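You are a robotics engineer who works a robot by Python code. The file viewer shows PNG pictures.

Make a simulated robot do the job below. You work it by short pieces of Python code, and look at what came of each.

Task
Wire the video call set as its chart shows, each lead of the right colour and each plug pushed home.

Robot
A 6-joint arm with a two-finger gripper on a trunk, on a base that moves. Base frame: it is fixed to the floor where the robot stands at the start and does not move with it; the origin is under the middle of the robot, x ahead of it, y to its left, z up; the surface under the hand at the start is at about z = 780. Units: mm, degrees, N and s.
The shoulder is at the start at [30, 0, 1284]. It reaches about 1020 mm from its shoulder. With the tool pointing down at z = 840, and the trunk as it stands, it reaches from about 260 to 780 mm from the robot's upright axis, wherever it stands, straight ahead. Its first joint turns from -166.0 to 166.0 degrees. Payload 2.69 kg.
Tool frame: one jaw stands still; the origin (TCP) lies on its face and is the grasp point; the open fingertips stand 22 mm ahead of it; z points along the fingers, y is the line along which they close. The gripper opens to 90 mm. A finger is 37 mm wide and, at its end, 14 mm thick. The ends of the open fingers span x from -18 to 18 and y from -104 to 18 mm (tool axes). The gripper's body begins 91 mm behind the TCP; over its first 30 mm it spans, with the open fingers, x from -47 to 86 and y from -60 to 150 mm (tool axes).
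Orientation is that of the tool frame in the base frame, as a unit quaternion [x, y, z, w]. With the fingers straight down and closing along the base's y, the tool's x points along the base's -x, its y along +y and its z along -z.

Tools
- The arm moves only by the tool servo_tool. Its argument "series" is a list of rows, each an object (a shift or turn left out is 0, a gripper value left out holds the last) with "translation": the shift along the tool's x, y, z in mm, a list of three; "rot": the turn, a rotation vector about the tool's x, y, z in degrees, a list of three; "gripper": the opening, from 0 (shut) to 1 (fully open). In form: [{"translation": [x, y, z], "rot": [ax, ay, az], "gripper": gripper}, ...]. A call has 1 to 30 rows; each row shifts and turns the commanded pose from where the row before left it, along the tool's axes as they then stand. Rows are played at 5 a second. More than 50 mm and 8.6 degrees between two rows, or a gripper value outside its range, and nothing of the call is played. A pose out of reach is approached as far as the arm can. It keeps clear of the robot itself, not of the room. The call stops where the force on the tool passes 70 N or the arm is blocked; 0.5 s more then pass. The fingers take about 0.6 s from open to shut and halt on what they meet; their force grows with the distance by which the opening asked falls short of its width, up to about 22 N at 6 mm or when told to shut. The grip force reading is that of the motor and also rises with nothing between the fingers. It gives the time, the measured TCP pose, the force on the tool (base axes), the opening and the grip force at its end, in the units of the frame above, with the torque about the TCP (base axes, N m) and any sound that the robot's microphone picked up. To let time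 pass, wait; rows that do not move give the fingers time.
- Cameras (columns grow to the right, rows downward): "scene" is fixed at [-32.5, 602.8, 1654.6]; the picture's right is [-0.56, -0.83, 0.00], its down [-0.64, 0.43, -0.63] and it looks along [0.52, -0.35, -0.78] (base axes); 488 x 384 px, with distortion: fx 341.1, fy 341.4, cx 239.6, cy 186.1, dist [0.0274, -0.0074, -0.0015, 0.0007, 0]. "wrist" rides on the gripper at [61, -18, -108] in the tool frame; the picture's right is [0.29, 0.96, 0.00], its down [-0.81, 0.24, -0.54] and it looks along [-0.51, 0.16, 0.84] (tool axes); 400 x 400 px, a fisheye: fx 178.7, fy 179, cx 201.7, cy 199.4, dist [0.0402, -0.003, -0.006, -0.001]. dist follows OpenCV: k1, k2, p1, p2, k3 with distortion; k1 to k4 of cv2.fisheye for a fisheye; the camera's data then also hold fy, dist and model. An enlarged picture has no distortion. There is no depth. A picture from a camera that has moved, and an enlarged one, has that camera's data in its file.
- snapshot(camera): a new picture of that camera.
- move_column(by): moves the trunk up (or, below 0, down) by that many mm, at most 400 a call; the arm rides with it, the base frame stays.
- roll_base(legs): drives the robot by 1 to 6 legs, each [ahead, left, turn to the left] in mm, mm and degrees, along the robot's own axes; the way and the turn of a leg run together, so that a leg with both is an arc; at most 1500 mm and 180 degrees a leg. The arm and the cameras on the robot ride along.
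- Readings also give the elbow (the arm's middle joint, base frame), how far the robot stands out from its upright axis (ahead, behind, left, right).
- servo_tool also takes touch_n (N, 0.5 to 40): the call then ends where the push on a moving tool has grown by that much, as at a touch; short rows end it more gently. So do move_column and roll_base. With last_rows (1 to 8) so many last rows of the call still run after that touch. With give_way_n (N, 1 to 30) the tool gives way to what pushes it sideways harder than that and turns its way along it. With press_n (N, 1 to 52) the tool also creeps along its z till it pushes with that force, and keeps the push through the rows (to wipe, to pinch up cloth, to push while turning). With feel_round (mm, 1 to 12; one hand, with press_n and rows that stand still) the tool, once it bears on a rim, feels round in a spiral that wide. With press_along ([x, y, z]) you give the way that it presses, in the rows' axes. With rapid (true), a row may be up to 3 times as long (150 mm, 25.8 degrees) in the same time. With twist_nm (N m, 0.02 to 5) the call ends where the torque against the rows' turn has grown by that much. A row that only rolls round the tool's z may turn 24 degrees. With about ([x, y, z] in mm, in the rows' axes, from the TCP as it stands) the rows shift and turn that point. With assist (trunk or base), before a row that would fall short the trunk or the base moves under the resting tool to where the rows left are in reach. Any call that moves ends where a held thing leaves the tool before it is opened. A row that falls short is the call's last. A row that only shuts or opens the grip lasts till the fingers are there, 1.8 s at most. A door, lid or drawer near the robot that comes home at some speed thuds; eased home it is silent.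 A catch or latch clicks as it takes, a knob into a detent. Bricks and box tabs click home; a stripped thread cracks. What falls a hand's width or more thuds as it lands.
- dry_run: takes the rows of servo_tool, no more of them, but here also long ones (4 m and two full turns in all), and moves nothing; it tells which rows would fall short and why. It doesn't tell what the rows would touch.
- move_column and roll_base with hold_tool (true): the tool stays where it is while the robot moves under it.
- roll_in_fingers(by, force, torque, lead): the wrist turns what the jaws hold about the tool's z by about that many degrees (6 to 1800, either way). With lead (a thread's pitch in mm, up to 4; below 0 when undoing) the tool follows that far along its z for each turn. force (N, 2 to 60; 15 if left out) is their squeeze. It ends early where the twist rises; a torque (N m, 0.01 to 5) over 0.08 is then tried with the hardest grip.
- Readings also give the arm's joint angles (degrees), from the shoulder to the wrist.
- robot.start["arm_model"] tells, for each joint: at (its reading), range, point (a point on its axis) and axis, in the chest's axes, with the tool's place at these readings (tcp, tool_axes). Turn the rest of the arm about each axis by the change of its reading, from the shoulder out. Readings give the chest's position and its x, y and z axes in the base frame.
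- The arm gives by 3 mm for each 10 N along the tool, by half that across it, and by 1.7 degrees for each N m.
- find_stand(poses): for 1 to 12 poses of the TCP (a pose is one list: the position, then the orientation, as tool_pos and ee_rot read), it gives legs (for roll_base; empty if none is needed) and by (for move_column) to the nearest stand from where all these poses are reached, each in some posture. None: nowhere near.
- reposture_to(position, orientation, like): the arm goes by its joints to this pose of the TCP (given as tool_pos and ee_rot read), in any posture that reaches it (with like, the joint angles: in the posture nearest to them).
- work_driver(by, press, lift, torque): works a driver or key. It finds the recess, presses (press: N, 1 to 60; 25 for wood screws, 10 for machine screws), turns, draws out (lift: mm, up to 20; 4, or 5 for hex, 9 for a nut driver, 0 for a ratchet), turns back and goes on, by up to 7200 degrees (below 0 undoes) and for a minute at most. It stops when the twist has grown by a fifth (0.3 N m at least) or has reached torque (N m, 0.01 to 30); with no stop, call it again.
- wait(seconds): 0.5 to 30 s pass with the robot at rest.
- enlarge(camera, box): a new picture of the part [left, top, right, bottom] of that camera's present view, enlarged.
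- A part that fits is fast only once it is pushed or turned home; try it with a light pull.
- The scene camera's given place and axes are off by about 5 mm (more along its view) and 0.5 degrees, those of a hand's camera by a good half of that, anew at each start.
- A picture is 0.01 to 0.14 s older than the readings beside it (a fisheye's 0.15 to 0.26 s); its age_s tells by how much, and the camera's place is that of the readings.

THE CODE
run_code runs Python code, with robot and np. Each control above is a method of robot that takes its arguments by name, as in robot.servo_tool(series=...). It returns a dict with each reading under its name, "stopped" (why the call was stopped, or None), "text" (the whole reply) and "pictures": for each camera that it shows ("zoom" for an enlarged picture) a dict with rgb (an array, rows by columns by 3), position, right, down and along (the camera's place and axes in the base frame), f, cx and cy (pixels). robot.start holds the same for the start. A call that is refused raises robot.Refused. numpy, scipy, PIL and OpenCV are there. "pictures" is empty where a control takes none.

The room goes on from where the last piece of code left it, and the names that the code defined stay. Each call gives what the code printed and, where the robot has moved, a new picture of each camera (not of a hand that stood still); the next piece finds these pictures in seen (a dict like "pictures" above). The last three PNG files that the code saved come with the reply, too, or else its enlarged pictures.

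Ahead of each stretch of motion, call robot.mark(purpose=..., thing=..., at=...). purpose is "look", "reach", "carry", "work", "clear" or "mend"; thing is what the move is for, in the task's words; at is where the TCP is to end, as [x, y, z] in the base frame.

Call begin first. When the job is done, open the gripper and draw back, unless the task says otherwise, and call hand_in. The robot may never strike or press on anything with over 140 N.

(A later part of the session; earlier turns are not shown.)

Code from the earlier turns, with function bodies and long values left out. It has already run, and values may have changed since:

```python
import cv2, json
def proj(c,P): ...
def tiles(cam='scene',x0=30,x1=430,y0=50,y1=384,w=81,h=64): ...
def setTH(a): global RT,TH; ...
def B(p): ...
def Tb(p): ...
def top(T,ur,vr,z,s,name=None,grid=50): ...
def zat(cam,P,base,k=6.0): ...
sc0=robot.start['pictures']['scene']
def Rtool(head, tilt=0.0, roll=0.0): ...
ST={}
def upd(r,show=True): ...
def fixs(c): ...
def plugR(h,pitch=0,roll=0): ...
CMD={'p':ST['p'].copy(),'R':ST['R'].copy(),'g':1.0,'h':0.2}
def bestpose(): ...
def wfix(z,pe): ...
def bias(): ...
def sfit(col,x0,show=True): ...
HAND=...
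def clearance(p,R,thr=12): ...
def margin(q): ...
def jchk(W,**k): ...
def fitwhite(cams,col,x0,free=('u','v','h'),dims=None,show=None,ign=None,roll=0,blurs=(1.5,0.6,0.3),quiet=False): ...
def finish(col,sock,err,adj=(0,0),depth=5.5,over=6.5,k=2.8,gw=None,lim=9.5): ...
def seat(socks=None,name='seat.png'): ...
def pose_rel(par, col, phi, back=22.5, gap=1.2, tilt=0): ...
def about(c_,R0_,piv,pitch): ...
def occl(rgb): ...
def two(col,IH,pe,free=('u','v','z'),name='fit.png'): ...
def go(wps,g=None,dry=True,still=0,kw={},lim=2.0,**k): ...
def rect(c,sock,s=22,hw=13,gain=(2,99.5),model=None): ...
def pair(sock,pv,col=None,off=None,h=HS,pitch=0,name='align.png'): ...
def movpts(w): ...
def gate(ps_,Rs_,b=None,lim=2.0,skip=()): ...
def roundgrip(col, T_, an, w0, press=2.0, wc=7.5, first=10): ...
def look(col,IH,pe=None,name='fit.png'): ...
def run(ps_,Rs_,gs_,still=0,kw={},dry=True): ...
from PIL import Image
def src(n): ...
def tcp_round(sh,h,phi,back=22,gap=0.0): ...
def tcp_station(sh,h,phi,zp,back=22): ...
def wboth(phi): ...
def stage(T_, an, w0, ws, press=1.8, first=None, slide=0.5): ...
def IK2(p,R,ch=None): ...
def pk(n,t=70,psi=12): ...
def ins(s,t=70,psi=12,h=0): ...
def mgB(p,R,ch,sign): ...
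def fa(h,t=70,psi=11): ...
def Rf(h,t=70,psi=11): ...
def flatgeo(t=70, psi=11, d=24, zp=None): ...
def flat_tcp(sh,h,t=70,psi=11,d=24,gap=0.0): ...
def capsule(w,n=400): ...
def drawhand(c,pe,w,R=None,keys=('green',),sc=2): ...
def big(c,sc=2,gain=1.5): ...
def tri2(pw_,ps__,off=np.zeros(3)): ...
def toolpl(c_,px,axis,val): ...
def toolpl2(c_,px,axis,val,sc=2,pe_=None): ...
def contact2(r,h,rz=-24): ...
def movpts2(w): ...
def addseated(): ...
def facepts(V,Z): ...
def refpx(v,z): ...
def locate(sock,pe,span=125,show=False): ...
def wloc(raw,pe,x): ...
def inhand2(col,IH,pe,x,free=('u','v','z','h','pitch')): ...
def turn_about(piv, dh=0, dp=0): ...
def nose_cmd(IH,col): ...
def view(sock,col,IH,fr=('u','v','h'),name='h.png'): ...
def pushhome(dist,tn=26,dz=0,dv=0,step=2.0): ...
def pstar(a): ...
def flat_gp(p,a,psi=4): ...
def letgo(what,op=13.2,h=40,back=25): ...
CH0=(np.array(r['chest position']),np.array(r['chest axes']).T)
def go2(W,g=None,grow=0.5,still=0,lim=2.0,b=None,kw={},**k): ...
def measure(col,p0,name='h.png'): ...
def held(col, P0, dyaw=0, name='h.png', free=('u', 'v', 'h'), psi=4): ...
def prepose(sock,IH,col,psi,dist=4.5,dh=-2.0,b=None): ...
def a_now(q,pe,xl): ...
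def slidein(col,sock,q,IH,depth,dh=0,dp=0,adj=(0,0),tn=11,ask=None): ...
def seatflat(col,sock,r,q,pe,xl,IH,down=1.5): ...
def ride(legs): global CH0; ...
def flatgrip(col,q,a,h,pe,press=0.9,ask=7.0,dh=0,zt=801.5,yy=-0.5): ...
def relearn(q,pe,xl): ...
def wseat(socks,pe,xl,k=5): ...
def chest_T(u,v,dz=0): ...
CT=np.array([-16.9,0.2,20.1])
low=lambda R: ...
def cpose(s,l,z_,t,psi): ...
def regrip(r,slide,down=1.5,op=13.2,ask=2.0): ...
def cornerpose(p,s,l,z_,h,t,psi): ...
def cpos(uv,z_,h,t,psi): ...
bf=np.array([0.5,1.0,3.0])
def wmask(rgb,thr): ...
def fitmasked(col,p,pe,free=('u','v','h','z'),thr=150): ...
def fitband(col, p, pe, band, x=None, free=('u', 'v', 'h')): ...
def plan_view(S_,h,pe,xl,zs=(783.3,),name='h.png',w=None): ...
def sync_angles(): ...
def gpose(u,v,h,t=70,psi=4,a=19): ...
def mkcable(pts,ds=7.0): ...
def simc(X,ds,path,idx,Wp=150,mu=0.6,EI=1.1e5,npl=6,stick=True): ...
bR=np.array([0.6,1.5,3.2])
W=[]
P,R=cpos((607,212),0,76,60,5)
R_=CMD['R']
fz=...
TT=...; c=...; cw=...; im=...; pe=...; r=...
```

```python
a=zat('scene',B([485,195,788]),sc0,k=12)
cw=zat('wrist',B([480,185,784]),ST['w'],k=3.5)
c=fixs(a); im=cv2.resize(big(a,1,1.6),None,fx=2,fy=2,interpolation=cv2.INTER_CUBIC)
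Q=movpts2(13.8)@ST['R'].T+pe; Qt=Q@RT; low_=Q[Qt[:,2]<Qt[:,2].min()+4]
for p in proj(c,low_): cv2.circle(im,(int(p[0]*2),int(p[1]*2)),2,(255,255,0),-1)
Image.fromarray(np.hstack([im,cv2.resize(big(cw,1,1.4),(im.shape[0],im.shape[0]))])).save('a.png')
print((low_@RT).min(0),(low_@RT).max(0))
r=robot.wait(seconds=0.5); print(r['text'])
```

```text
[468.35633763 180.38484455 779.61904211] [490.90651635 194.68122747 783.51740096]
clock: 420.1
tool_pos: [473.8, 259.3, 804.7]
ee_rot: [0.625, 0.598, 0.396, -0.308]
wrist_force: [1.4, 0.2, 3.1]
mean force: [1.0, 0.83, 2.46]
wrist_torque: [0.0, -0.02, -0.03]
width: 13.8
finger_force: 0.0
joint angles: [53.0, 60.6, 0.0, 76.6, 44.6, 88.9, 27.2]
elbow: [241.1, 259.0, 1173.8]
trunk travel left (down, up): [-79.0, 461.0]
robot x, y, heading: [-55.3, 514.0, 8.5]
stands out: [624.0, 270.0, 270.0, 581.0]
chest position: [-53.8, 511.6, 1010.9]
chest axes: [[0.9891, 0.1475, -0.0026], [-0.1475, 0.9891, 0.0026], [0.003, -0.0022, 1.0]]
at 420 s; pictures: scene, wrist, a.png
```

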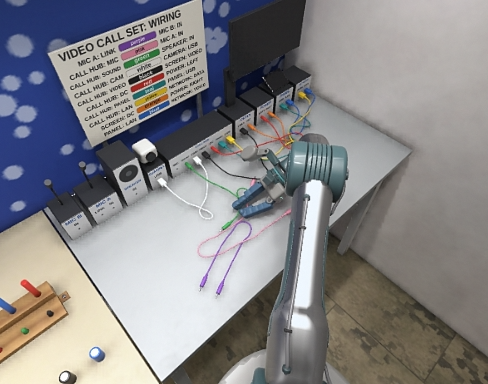

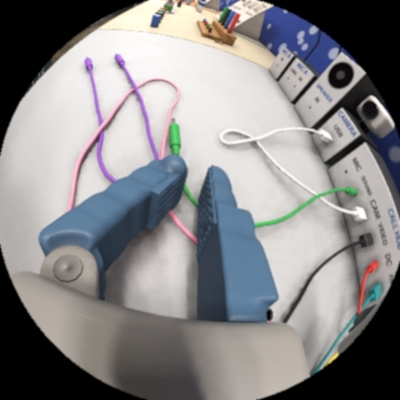

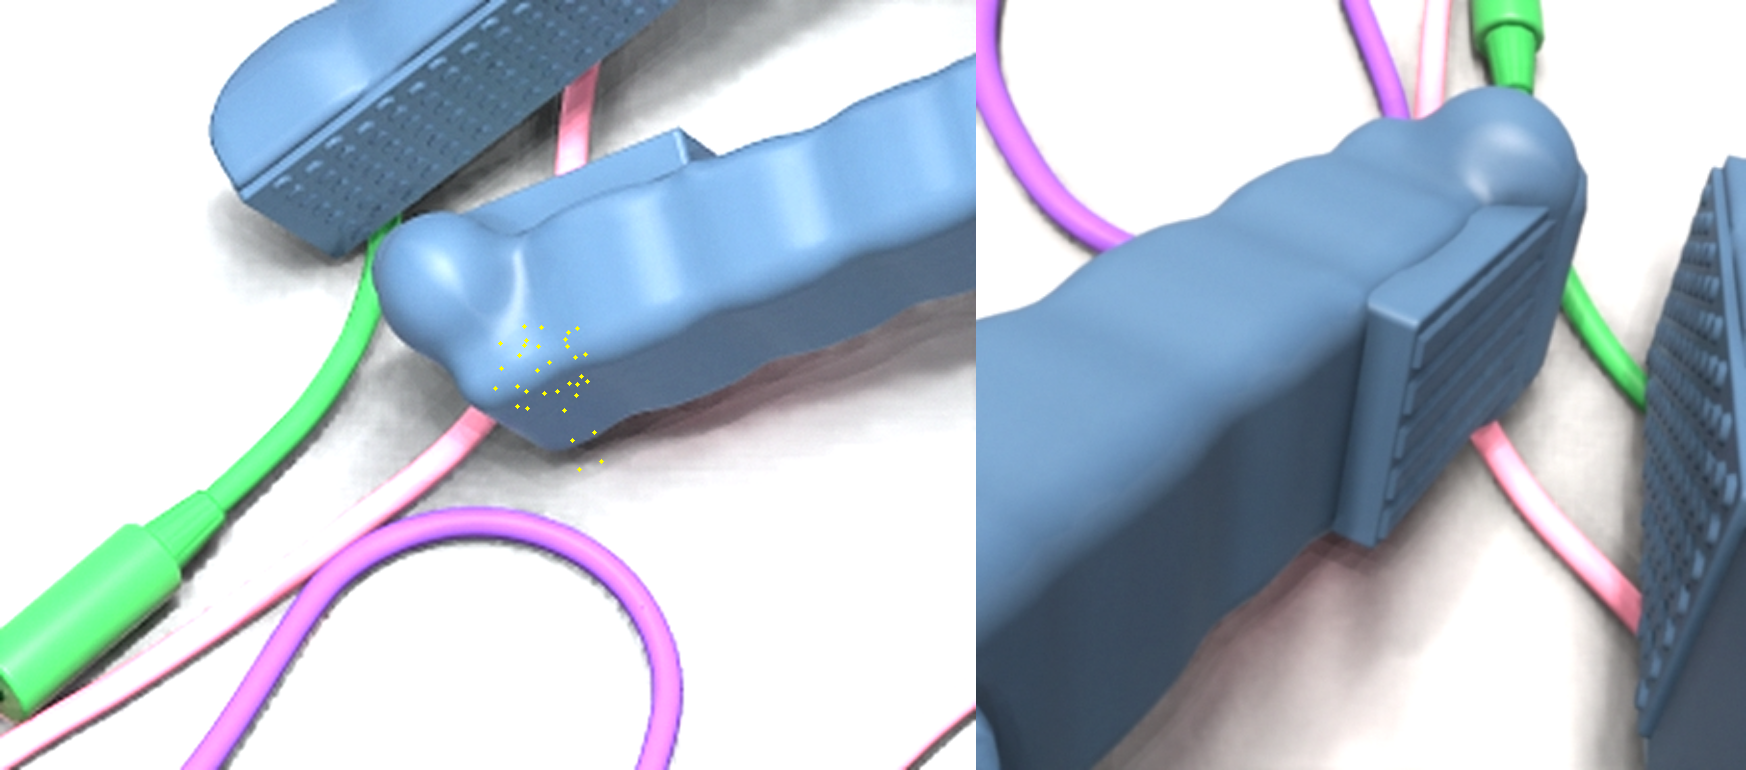

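```python
def ballc(w): return np.array([-12.5,-10.6-w,-80+np.sqrt(87.4**2-(37.9-w)**2)])
def dball(h,t,ps,w): R=Rf(h,t,ps); return Tb(R@(ballc(w)-CT))[2]-10
print('now',dball(76,60,5,14),'std',dball(90,70,4,18.6),dball(90,70,4,11))
from scipy.optimize import brentq
def psi_for(t,w,d=0.3): return brentq(lambda ps:dball(90,t,ps,w)-d,-10,20)
pe=bestpose(); bnow=Tb(CMD['p'])-Tb(pe); print('bias',bnow.round(1)); cz=(Tb(pe)+Tb(ST['R']@CT))[2]
def cpose(c3,h,t,ps,b): R=Rf(h,t,ps); return np.array(c3)-Tb(R@CT)+b,R
seq=[((513,194),76,60,20),((514,198),77,61,30),((516,206),79,63,40),((518,218),82,65,47),((520,231),85,67,50),((521,242),87,69,50),((521,247),88,70,50)]
ps_=[];Rs_=[];gs_=[]
for i,(uv,h,t,w) in enumerate(seq):
    wl=seq[max(0,i-1)][3] if i else 16
    ps=psi_for(t,wl,0.6); P,R=cpose([uv[0],uv[1],cz+0.55],h,t,ps,bnow*[0.5,0.7,1]); ps_.append(B(P)); Rs_.append(R); gs_.append(w/90)
    print(uv,h,t,round(ps,1),w,'ball',(P-bnow+Tb(R@ballc(w))).round(1),[x for x in clearance(P-bnow,R,12) if x[0] not in('fixed','moving')],round(mgB(B(P),R,CH0,1)[0]))
```

```text
now -0.38031366217108165 std -2.8570511158381633 -1.6155140200515863
bias [ 3.7 -0.1  2.4]
(513, 194) 76 60 2.0 20 ball [478.4 191.5 790.5] [] 24
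(514, 198) 77 61 0.6 30 ball [470.2 198.2 790.3] [] 23
(516, 206) 79 63 -1.1 40 ball [462.7 206.5 791.2] [] 19
(518, 218) 82 65 -1.4 47 ball [457.7 216.1 791.5] [] 17
(520, 231) 85 67 -1.4 50 ball [456.9 225.6 791.4] [] 14
(521, 242) 87 69 -1.5 50 ball [458.1 234.2 791.1] [('green', 'table', 10.7)] 12
(521, 247) 88 70 -1.7 50 ball [458.3 237.9 791.1] [('green', 'table', 8.6)] 11
at 420 s; pictures: none, as the robot has not moved
```

```python
ps_=[];Rs_=[];gs_=[]
for i,(uv,h,t,w) in enumerate(seq):
    wl=0.5*(w+(seq[i-1][3] if i else 14))
    ps=psi_for(t,wl,-1.3); P,R=cpose([uv[0],uv[1],cz+0.3],h,t,ps,bnow*[0.5,0.7,1]); ps_.append(B(P)); Rs_.append(R); gs_.append(w/90)
print(ps); gate(ps_,Rs_,b=bnow,lim=3,skip=(('fixed','table'),('moving','table')))
robot.mark(purpose='mend',thing='pink lead lying against the green plug',at=[float(x) for x in ps_[-1]])
r=run(ps_,Rs_,gs_,still=2); sync_angles(); contact2(r,88)
pe=bestpose(); print('corner',(Tb(pe)+Tb(ST['R']@CT)).round(1))
TT=tiles(x0=150,x1=330,y0=160,y1=300)
im=top(TT,(380,620),(120,360),786,3.75)
cw=wfix(zat('wrist',B([495,250,784]),ST['w'],k=2.0),pe)
Image.fromarray(np.hstack([im,cv2.resize(cw['rgb'],(900,900))])).save('a.png')
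```

```text
0.06234250897811494
t=422.0 tcp(T) [519.6 232.6 805. ] yaw/pitch/roll [-92.02  69.85   0.15] F(T) [-0.5 -3.1  6.2] M [0. 0. 0.] w 49.3 gf 0.1 stop None
  angles 88.0 70.0 0.1
  F fwd/left/up [-2.3  0.2  6. ] M [0. 0. 0.] contact fwd 9.3 left -0.7
corner [520.3 246.2 781. ]
at 423 s; pictures: scene, wrist, a.png
```

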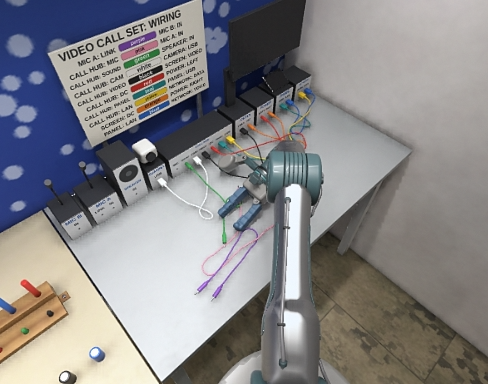

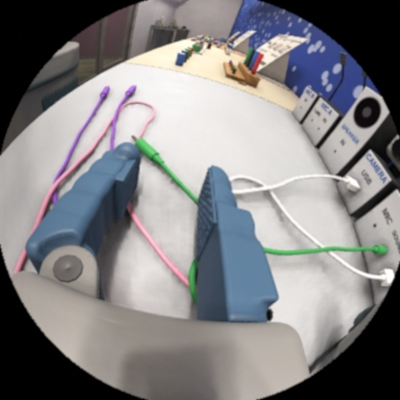

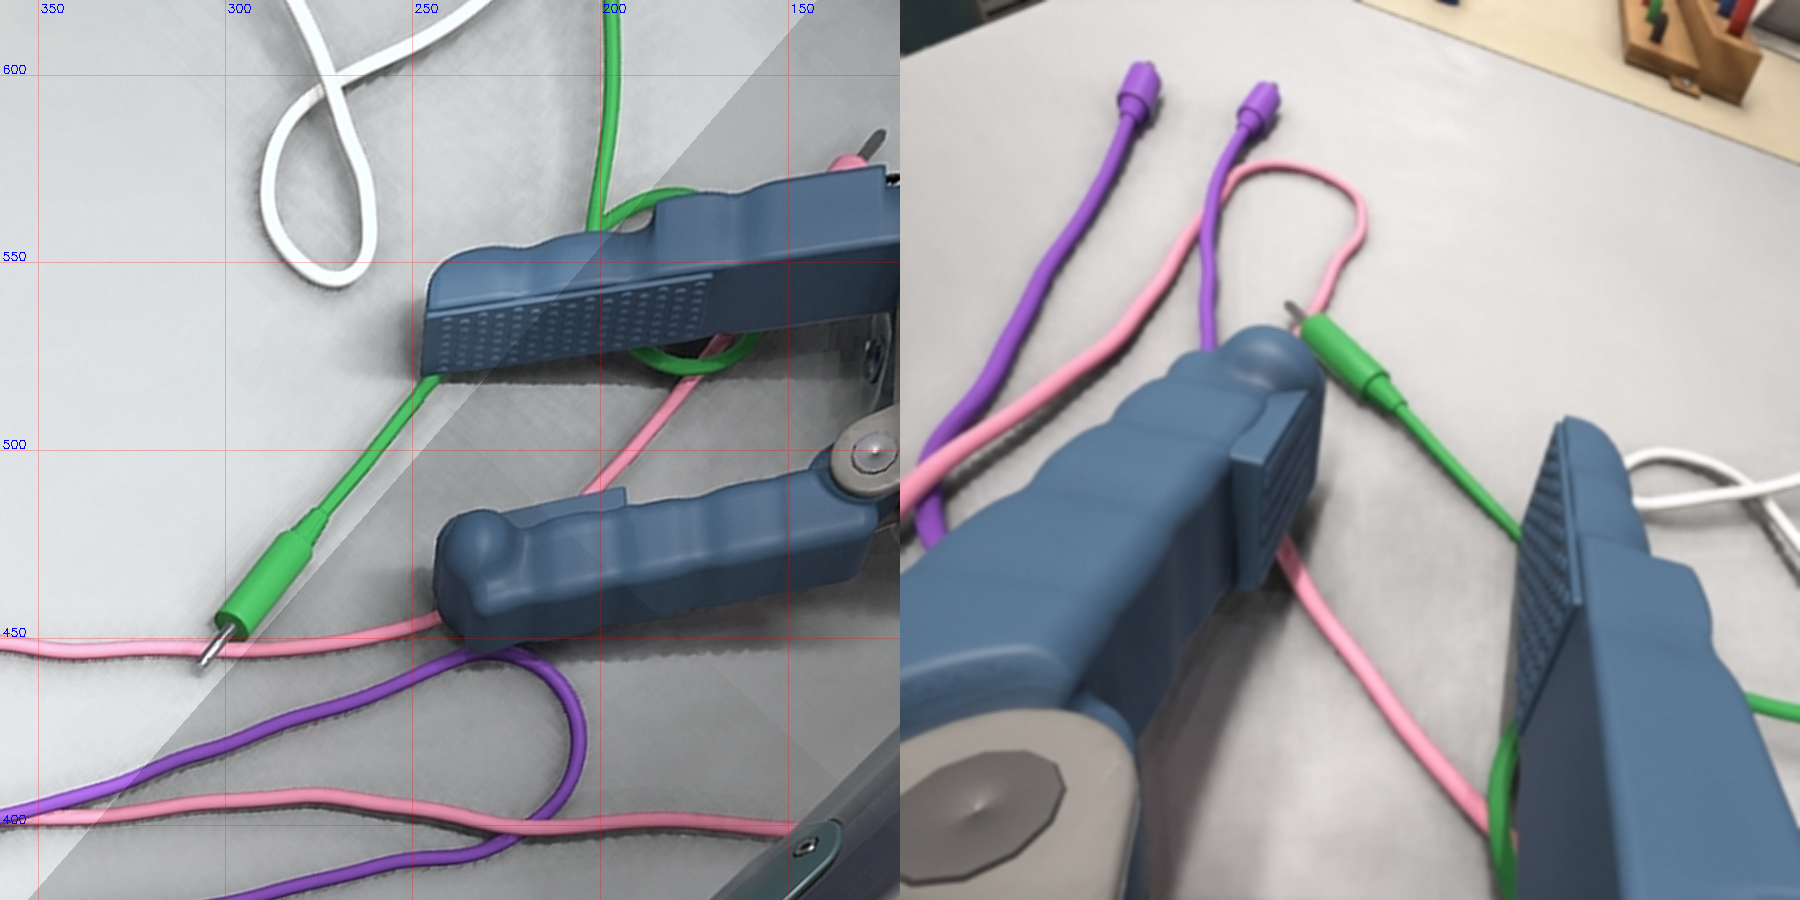

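```python
pe=bestpose(); c0=Tb(CMD['p'])+Tb(CMD['R']@CT); print('cmd corner',c0.round(1),'bias',(Tb(CMD['p'])-Tb(pe)).round(1))
seq=[((0,0,-0.3),88,66,-1.0,None),((0,1,-0.6),87,62,-1.5,None),((-0.5,5,-0.7),85,61,-1.0,36),((-1.5,14,-0.7),81,61,0.3,25),((-2.5,26,-0.7),75,61,1.0,None),((-3.5,39,-0.7),69,61,1.2,None),((-4.5,50,-0.7),64,61,1.2,None),((-5,57,-0.7),61,61,1.2,None),((-5,60,-0.7),60,61,1.2,None)]
ps_=[];Rs_=[];gs_=[]
for d,h,t,ps,w in seq:
    P,R=cpose(c0+d,h,t,ps,0); ps_.append(B(P)); Rs_.append(R); gs_.append(None if w is None else w/90)
    print(h,t,ps,'dball',round(dball(h,t,ps,49 if t>61 else 25),1),[x for x in clearance(P-[1,1,2],R,36) if x[0] in('white','green')],round(mgB(B(P),R,CH0,1)[0]))
robot.mark(purpose='mend',thing='green plug, slid to a clear place',at=[float(x) for x in ps_[-1]])
r=run(ps_,Rs_,gs_,still=2); sync_angles(); contact2(r,60)
pe=bestpose(); print('corner',(Tb(pe)+Tb(ST['R']@CT)).round(1))
TT=tiles(x0=130,x1=330,y0=160,y1=320)
im=top(TT,(340,660),(120,440),786,2.8125)
cw=wfix(zat('wrist',B([495,330,784]),ST['w'],k=2.0),pe)
Image.fromarray(np.hstack([im,cv2.resize(cw['rgb'],(900,900))])).save('a.png')
```

```text
cmd corner [522.9 246.9 782.7] bias [2.6 0.6 1.6]
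88 66 -1.0 dball 0.5 [('green', 'table', 16.6), ('white', 'table', 24.1)] 15
87 62 -1.5 dball 1.7 [('green', 'table', 24.1), ('white', 'table', 30.4)] 19
85 61 -1.0 dball 1.1 [('green', 'table', 26.1), ('white', 'table', 33.5)] 22
81 61 0.3 dball 0.3 [('green', 'table', 26.3)] 27
75 61 1.0 dball -0.2 [('green', 'table', 26.0)] 32
69 61 1.2 dball -0.3 [('green', 'table', 26.0)] 37
64 61 1.2 dball -0.3 [('green', 'table', 26.0)] 41
61 61 1.2 dball -0.3 [('green', 'table', 26.0)] 41
60 61 1.2 dball -0.3 [('green', 'table', 26.0)] 40
t=424.8 tcp(T) [508.8 298.8 805.8] yaw/pitch/roll [-118.18   61.03    2.65] F(T) [-0.2 -2.9  6.9] M [-0.03 -0.06 -0.03] w 24.5 gf 0.0 stop None
  angles 60.0 61.0 1.2
  F fwd/left/up [-2.8 -1.9  7.9] M [-63.  -3. -30.] contact fwd 8.9 left -2.2
corner [514.9 306.5 780.8]
at 425 s; pictures: scene, wrist, a.png
```

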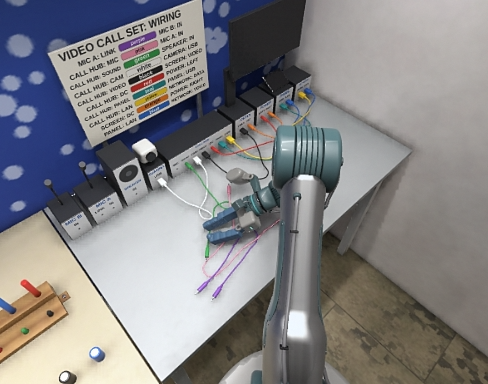

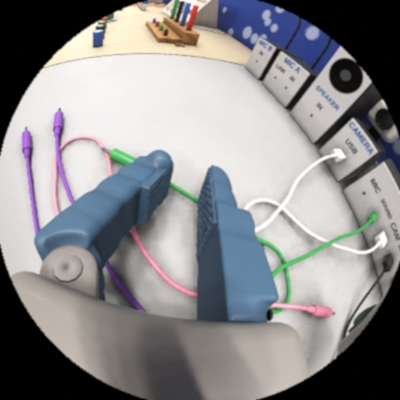

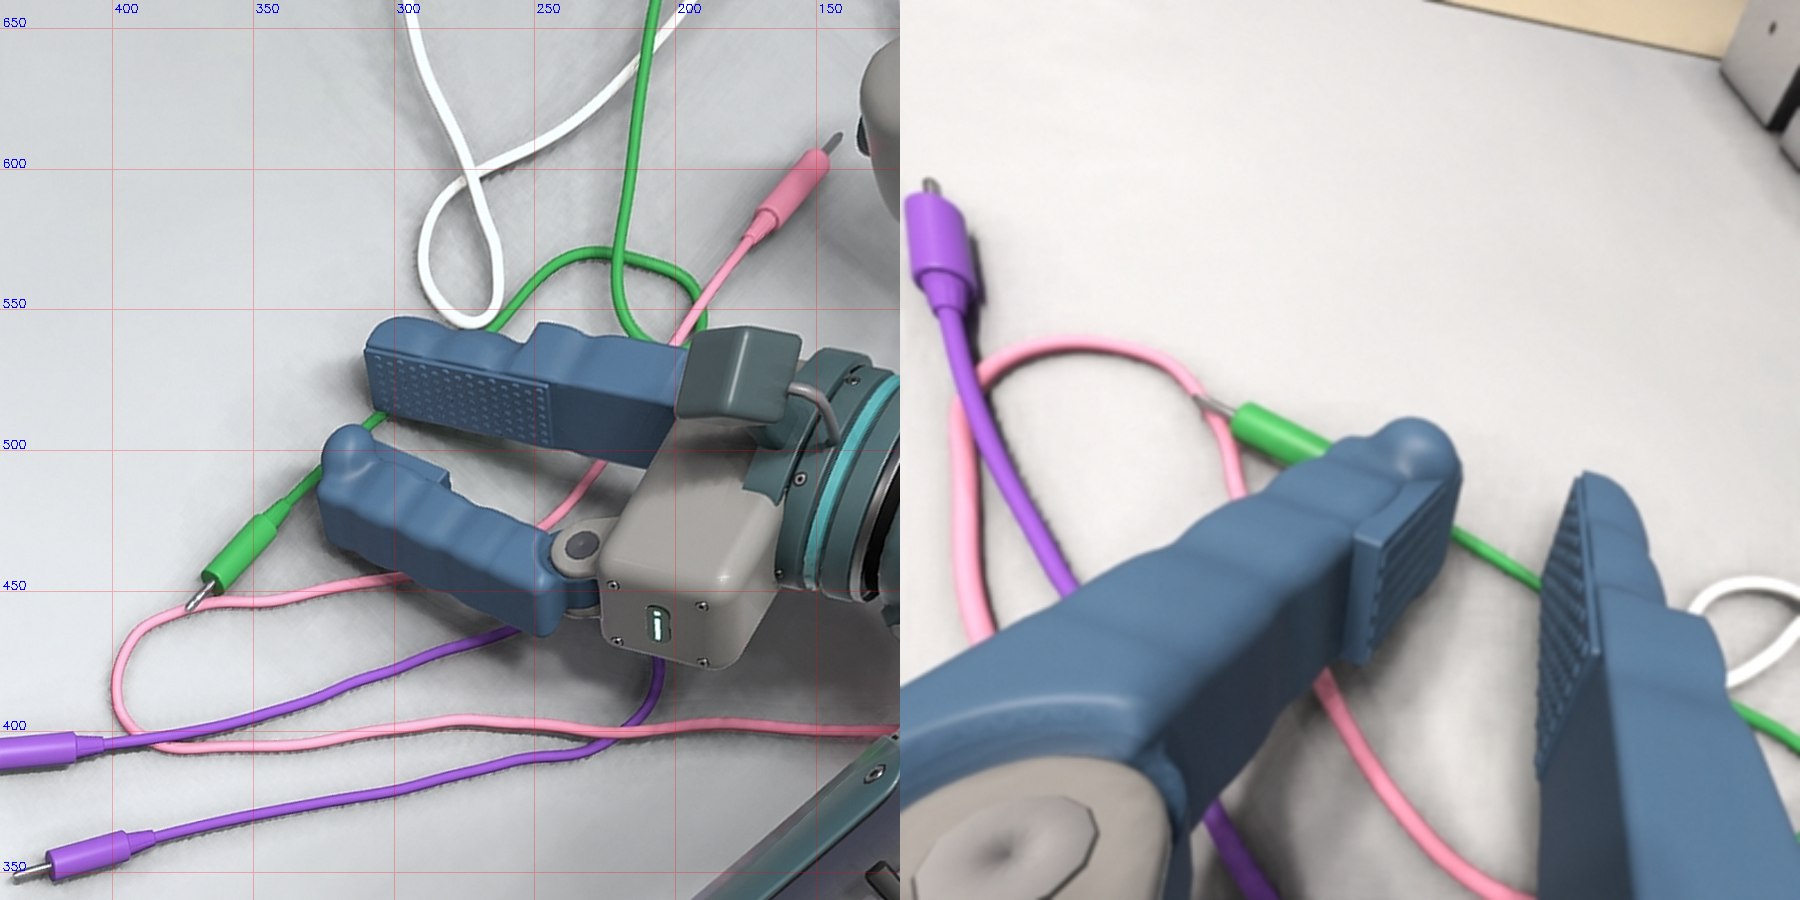

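```python
c0=Tb(CMD['p'])+Tb(CMD['R']@CT); print('cmd corner',c0.round(1))
seq=[((1,3,0),60),((4,10,0),59),((10,19,0),57),((18,27,0),55),((27,33,0),53),((33,35,0),52),((35,35.5,0),52)]
ps_=[];Rs_=[]
for d,h in seq:
    P,R=cpose(c0+d,h,61,1.2,0); ps_.append(B(P)); Rs_.append(R)
gate(ps_,Rs_,b=np.array([1,1,2]),lim=8,skip=(('fixed','table'),('moving','table')))
robot.mark(purpose='mend',thing='green plug, slid to a clear place',at=[float(x) for x in ps_[-1]])
r=run(ps_,Rs_,[None]*len(ps_),still=2); sync_angles(); contact2(r,52)
pe=bestpose(); print('corner',(Tb(pe)+Tb(ST['R']@CT)).round(1))
TT=tiles(x0=130,x1=330,y0=160,y1=320)
im=top(TT,(380,700),(150,470),786,2.8125)
cw=wfix(zat('wrist',B([520,360,784]),ST['w'],k=2.0),pe)
Image.fromarray(np.hstack([im,cv2.resize(cw['rgb'],(900,900))])).save('a.png')
```

```text
cmd corner [517.9 306.9 782. ]
t=426.5 tcp(T) [529.9 330.3 805.2] yaw/pitch/roll [-124.29   60.86    2.38] F(T) [-1.7 -1.4  0.8] M [ 0.    0.03 -0.02] w 24.5 gf 0.0 stop stopped in row 7: the force on the tool passed its limit at 105 N (the readings are from after the stop); the commanded pose is now the measured one
!! STOPPED
  angles 53.6 60.9 1.2
  F fwd/left/up [-2.1  0.5  0.8] M [ 26.  15. -20.] contact fwd 45.5 left 16.9
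corner [536.7 337.1 779.5]
at 426 s; hardest force stop 105 N; pictures: scene, wrist, a.png
```

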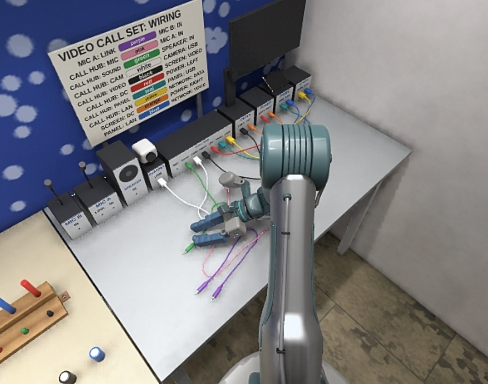

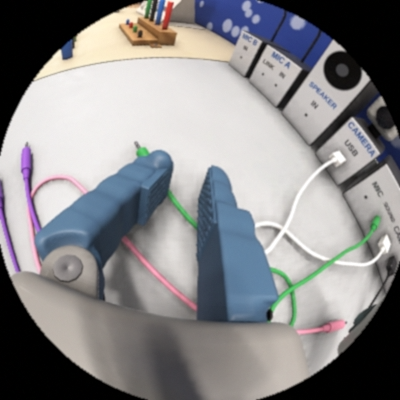

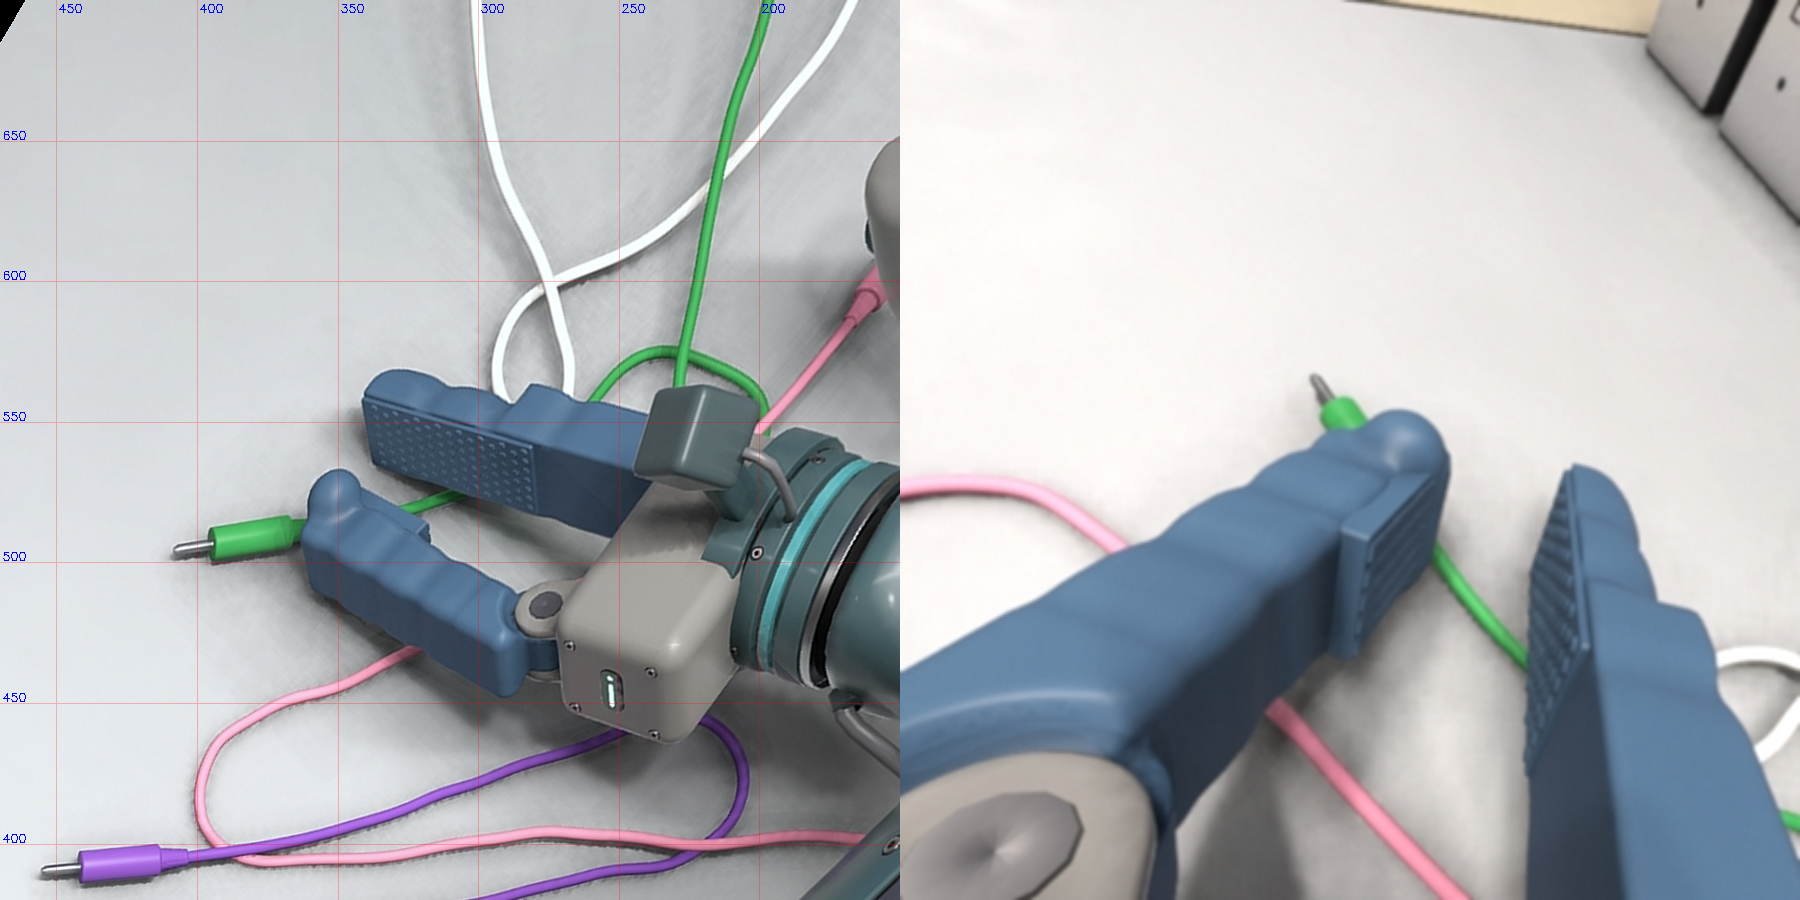

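```python
o=seat(['CAM_USB','H_SOUND','H_CAM','H_VIDEO','H_DC','H_PANEL','H_LAN'])
p=sfit('green',(505,395,97)); print({k:round(float(p[k]),1) for k in 'uvh'})
print('bias',bias(),Tb(CMD['p'])-Tb(bestpose()))
for h in (97,102,107):
    gp=flat_gp(dict(p,h=h),19); print(h,gp.round(1),[x for x in clearance(gp,Rf(h,70,4),30) if x[0] not in('fixed','moving')],mgB(B(gp),Rf(h,70,4),CH0,1))
```

```text
CAM_USB   white   out by 0.4  dv 0.4  rms 0.51
H_SOUND   green   out by 0.1  dv 0.1  rms 0.06
H_CAM     white   out by 0.6  dv 2.8  rms 0.35
H_VIDEO   black   out by 1.1  dv 1.0  rms 0.17
H_DC      red     out by -0.4  dv -1.4  rms 0.13
H_PANEL   teal    out by 0.7  dv -0.3  rms 0.07
H_LAN     yellow  out by 0.4  dv -0.1  rms 0.06
green {'u': 508.7, 'v': 396.77, 'h': 99.02, 'rms': 0.1}
{'u': 508.7, 'v': 396.8, 'h': 99.0}
bias [1.63817253 0.75380552 4.24248599] [0.97123177 1.07515281 5.42226375]
97 [517.  378.6 804.4] [('body', 'table', 26.6), ('green', 'table', 9.0), ('white', 'table', 25.9)] (np.float64(22.14801530491799), array([36.09385828, 59.72960062, 87.7535543 , 44.48005101, 92.8519847 ,
       19.32818235]))
102 [518.6 379.4 804.4] [('body', 'table', 26.6), ('green', 'table', 9.0), ('white', 'table', 25.9)] (np.float64(19.22290236093926), array([34.6879776 , 61.11574853, 84.21468244, 41.48332081, 95.77709764,
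       19.34250247]))
107 [520.1 380.4 804.4] [('body', 'table', 26.6), ('green', 'table', 9.0), ('white', 'table', 25.9), ('white', 'p_CAM_USB', 29.9), ('white', 'r_CAM_USB', 21.2)] (np.float64(16.309780111861755), array([33.23231739, 62.49523241, 80.76163211, 38.56952998, 98.69021989,
       19.09213789]))
at 426 s; pictures: seat.png
```

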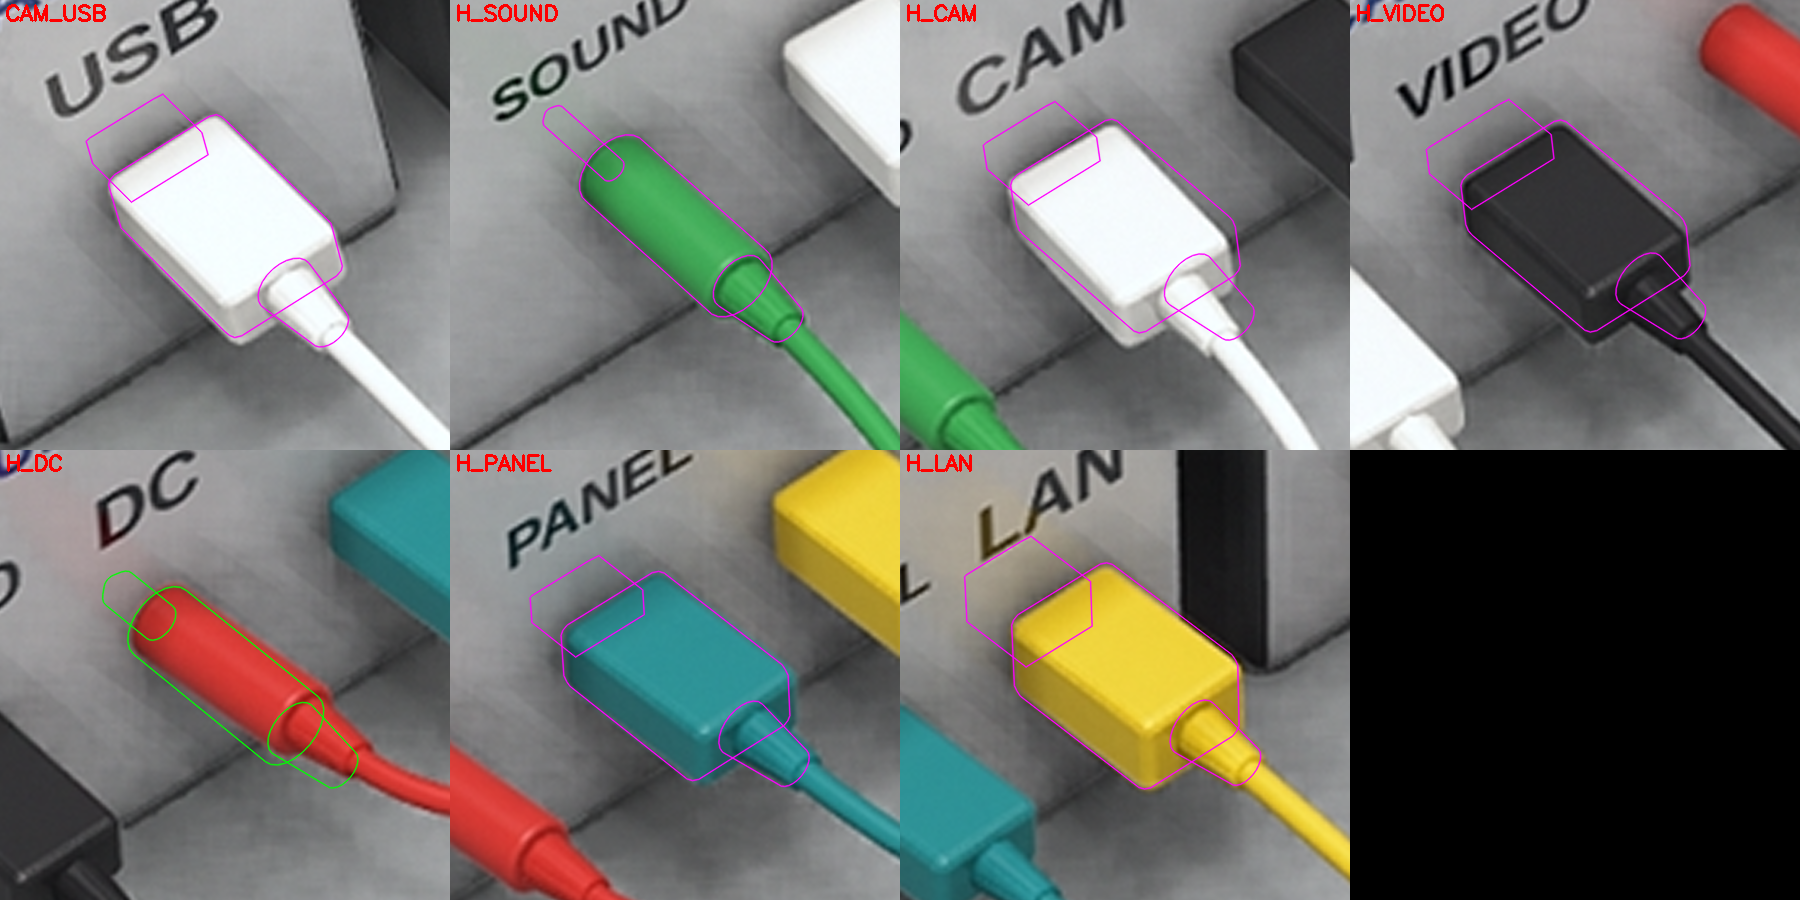

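```python
c=Tb(CMD['p']); h=101
gp=flat_gp(dict(p,h=h),19)
W=[(c+[0,0,15],CMD['h'],CMD['tilt'],CMD['roll']),(0.5*(c+gp)+[0,0,26],*fa(80,64,4)),(gp+bf+[0,0,17],*fa(h,70,4))]
jchk(W,rad=25)
robot.mark(purpose='reach',thing='green plug',at=[float(x) for x in B(gp)])
r=go2(W,g=18.6,still=1,rad=25)
p=sfit('green',(p['u'],p['v'],p['h']),show=False)
qw,pe=measure('green',p)
```

```text
rows 9 min [35. 45. 86. 42. 66. 20.] max [ 44.  59. 112.  71.  96.  24.] step [2. 3. 4. 5. 5. 1.]
t=429.4 tcp(T) [517.3 376.9 820.2] yaw/pitch/roll [-68.07  69.43  11.67] F(T) [ 0.7  0.2 -0.1] M [0.   0.03 0.01] w 18.4 gf 0.0 stop None
green {'u': 508.32, 'v': 396.95, 'h': 100.23, 'rms': 0.5}
  cmd [518.8 380.3 824.4] read [517.3 376.9 820.2] cam [519.2 377.7 818.3]
green {'u': 507.65, 'v': 396.0, 'z': 780.81, 'h': 99.02, 'rms': 0.05}
  in tool [-28.5  -9.5  32.2] a 20.5
at 429 s; pictures: scene, wrist, h.png
```

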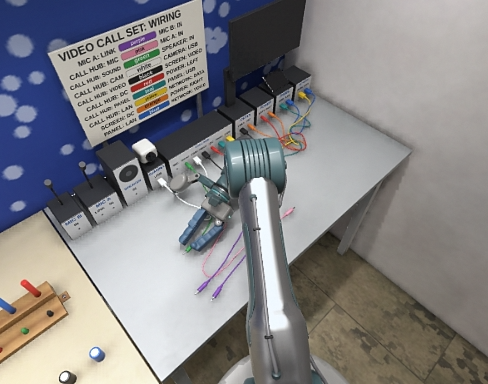

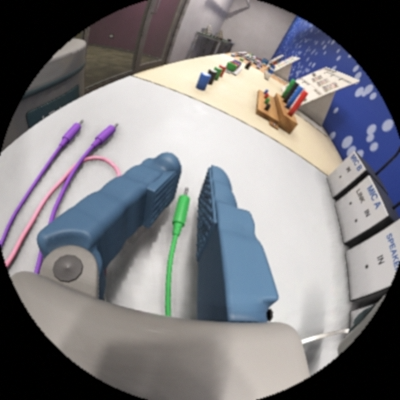

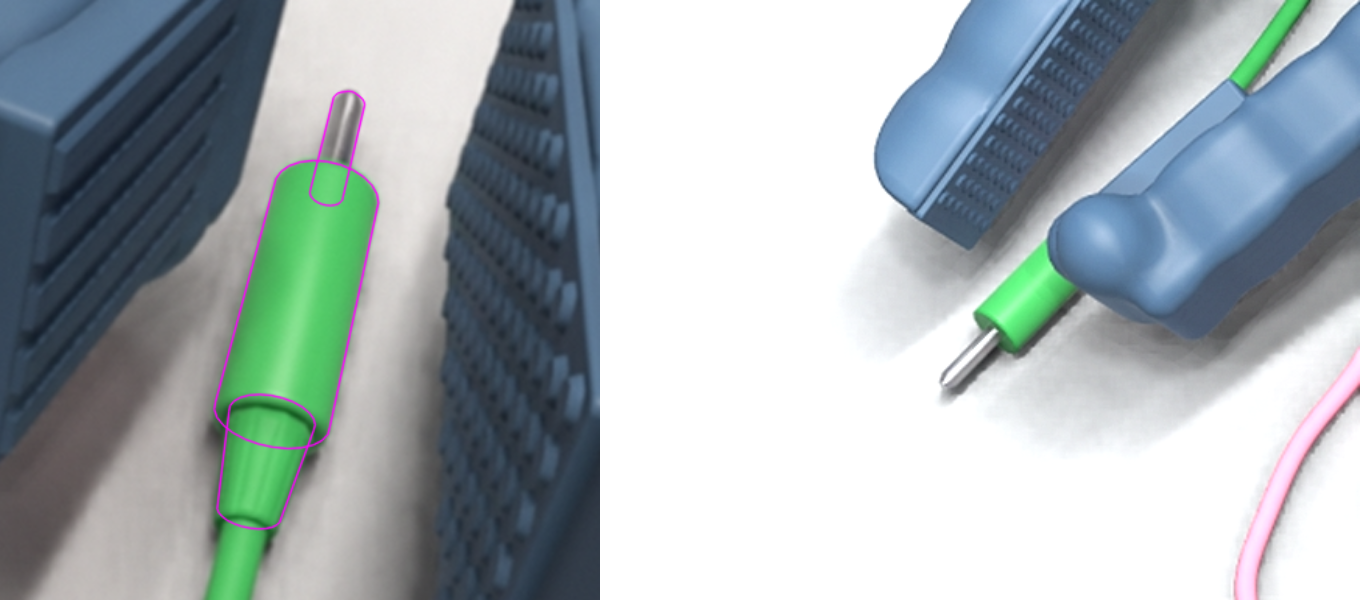

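```python
r,ok=flatgrip('green',qw,19.3,101,pe,dh=-1.5)
print(ok,r['width'],r['finger_force'])
IH=held('green',pstar(19)+[0,1.7,0])
```

```text
move [ -0.5   1.1 -20.6] by reading 17.8
t=431.1 tcp(T) [516.7 379.3 800.5] yaw/pitch/roll [-68.62  70.1   12.62] F(T) [-1.1  0.7 11. ] M [0.2  0.03 0.05] w 13.6 gf 0.0 stop None
  F fwd/left/up [ 1.5  0.6 10.9] M [  -8. -199.   50.] contact fwd 15.0 left -2.1
t=432.1 tcp(T) [516.6 379.2 800.5] yaw/pitch/roll [-67.94  70.19  13.23] F(T) [-2.2  2.3 10.8] M [0.2  0.02 0.  ] w 9.3 gf 11.9 stop None
True 9.3 11.9
green {'u': 509.9, 'v': 394.02, 'h': 101.02, 'rms': 0.04}
  predicted {'u': 508.98, 'v': 397.03, 'z': 783.17, 'h': 99.64, 'pitch': -0.67, 'roll': -0.45}
  in tool [-10.8  -5.2  20.8] a 15.9 yaw in hand 1.4
at 432 s; pictures: scene, wrist, h.png
```

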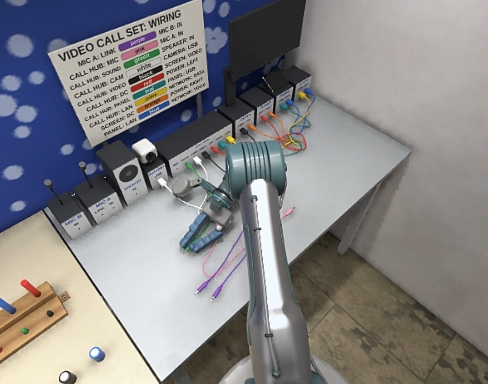

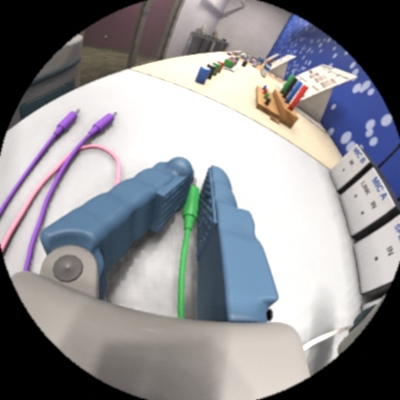

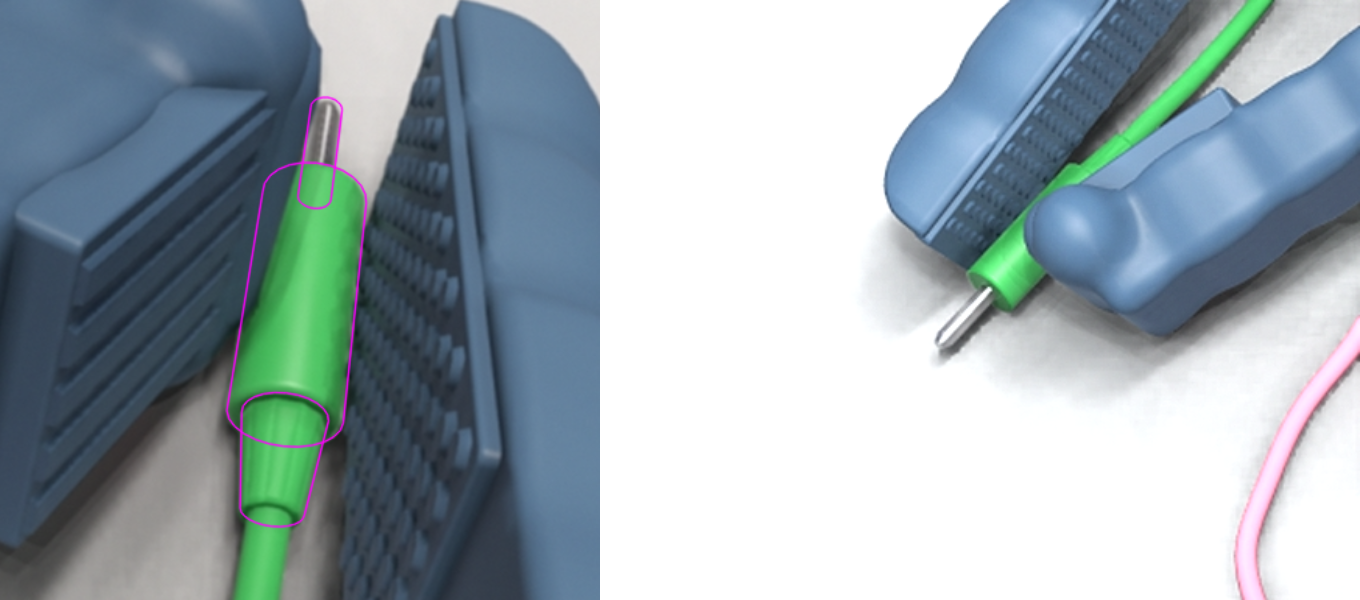

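```python
c=Tb(CMD['p']); R_=CMD['R']; hh=np.radians(99.5); ef=np.array([np.cos(hh),np.sin(hh),0]); el=np.array([-np.sin(hh),np.cos(hh),0])
ps_=[B(c+[0,0,1.5]),B(c+[0,0,2.5]-el*0.4),B(c+[0,0,4.2]-el*0.6-ef*1.2),B(c+[0,0,4.2]-el*0.6-ef*3.0),B(c+[0,0,2.0]-el*0.3-ef*3.0),B(c+[0,0,1.3]-el*0.2-ef*3.0)]
r=run(ps_,[R_]*6,[13.2/90]+[None]*5,still=2,dry=False); contact2(r,99.5)
if 3<r['mean force'][2]<12:
    r=upd(robot.servo_tool(series=[{'gripper':7/90},{},{}])); CMD['g']=7/90
    IH=held('green',pstar(19)+[0,1.7,0])
```

```text
t=433.8 tcp(T) [518.3 375.1 801.2] yaw/pitch/roll [-68.23  69.51  13.09] F(T) [ 1.  -0.3  6.3] M [ 0.1  -0.03  0.  ] w 13.2 gf 0.0 stop None
  F fwd/left/up [-0.8 -1.2  7.2] M [-41. -92.   0.] contact fwd 15.4 left -1.6
t=434.8 tcp(T) [518.3 375.  801.1] yaw/pitch/roll [-68.31  69.97  13.1 ] F(T) [2.4 0.2 8.3] M [ 0.11  0.   -0.03] w 9.2 gf 13.0 stop None
green {'u': 511.54, 'v': 393.23, 'h': 100.11, 'rms': 0.03}
  predicted {'u': 511.03, 'v': 393.74, 'z': 783.24, 'h': 99.4, 'pitch': -0.45, 'roll': -0.45}
  in tool [-9.9 -5.2 23.2] a 18.4 yaw in hand 0.7
at 435 s; pictures: scene, wrist, h.png
```

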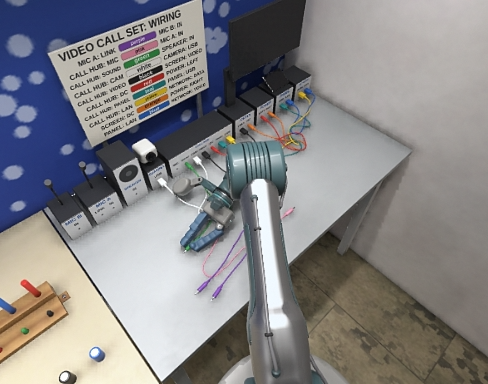

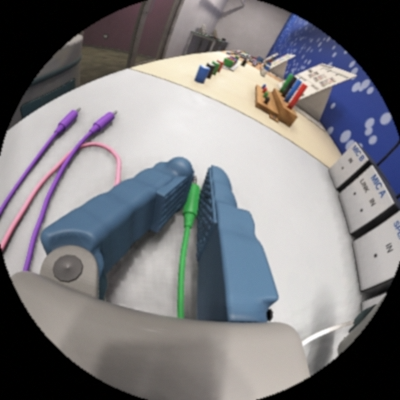

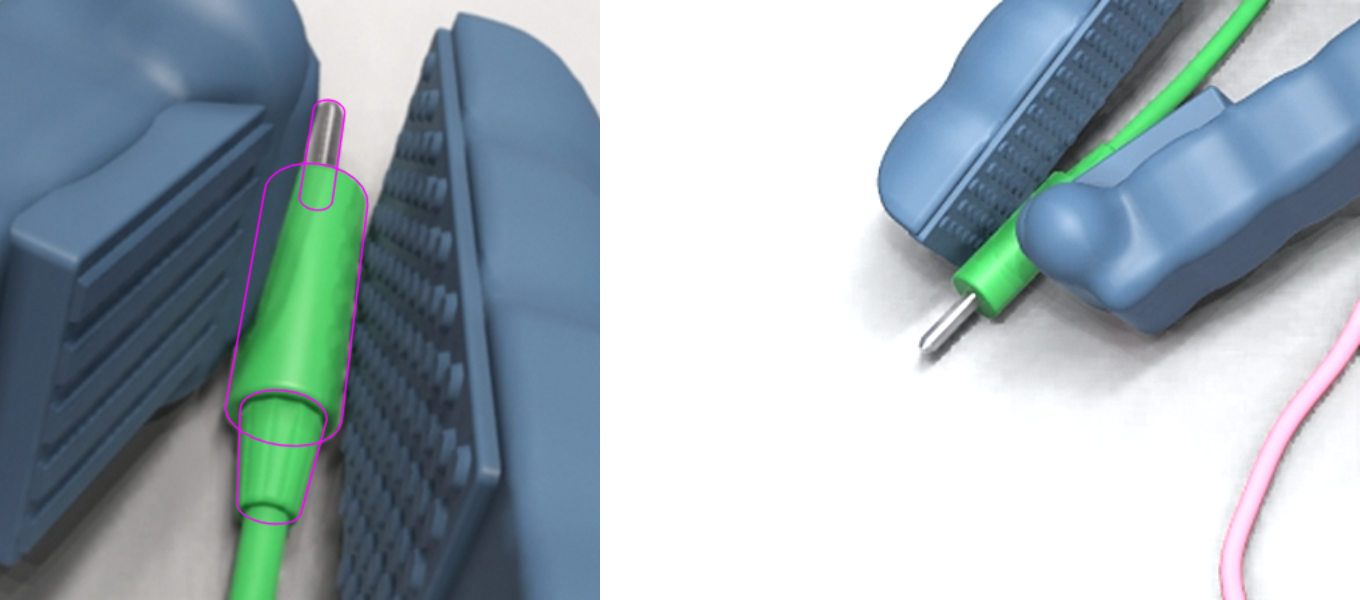

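```python
IH=(IH[0],Rf(0,70,4).T@plugR(1.5))
bi=np.array([0.6,2.4,3.6])
for psi in (4,0,-4,-8,-11,-14):
    pre,an=prepose('SPK_IN',IH,'green',psi,dist=5.5); R=Rtool(*an); P=pre-bi+[22,0,0]
    mg,q=mgB(B(P),R,CH0,1); mg0,q0=mgB(B(pre-bi-[8,0,0]),R,CH0,1)
    Q=(HAND['white']@R.T+B(P))@RT; k=Q[:,2].argmin()
    print(psi,pre.round(1),round(mg,1),round(mg0,1),q.round(0),'housing low',Q[k].round(0))
```

```text
4 [721.7 395.8 837.2] -5.4 -4.9 [ 12.  47. 114. 169.  52.  -1.] housing low [637. 313. 836.]
0 [721.7 394.6 836.9] -2.7 -2.3 [ 13.  47. 114. 167.  52.   4.] housing low [637. 312. 830.]
-4 [721.6 393.4 836.4] 0.0 0.4 [ 14.  47. 114. 164.  52.  10.] housing low [634. 246. 819.]
-8 [721.6 392.3 835.9] 2.7 3.0 [ 15.  48. 114. 161.  52.  15.] housing low [634. 246. 808.]
-11 [721.6 391.4 835.5] 4.6 4.9 [ 15.  48. 113. 159.  53.  19.] housing low [635. 247. 800.]
-14 [721.5 390.6 835. ] 6.5 6.7 [ 16.  48. 113. 158.  53.  22.] housing low [635. 248. 792.]
at 435 s; pictures: none, as the robot has not moved
```

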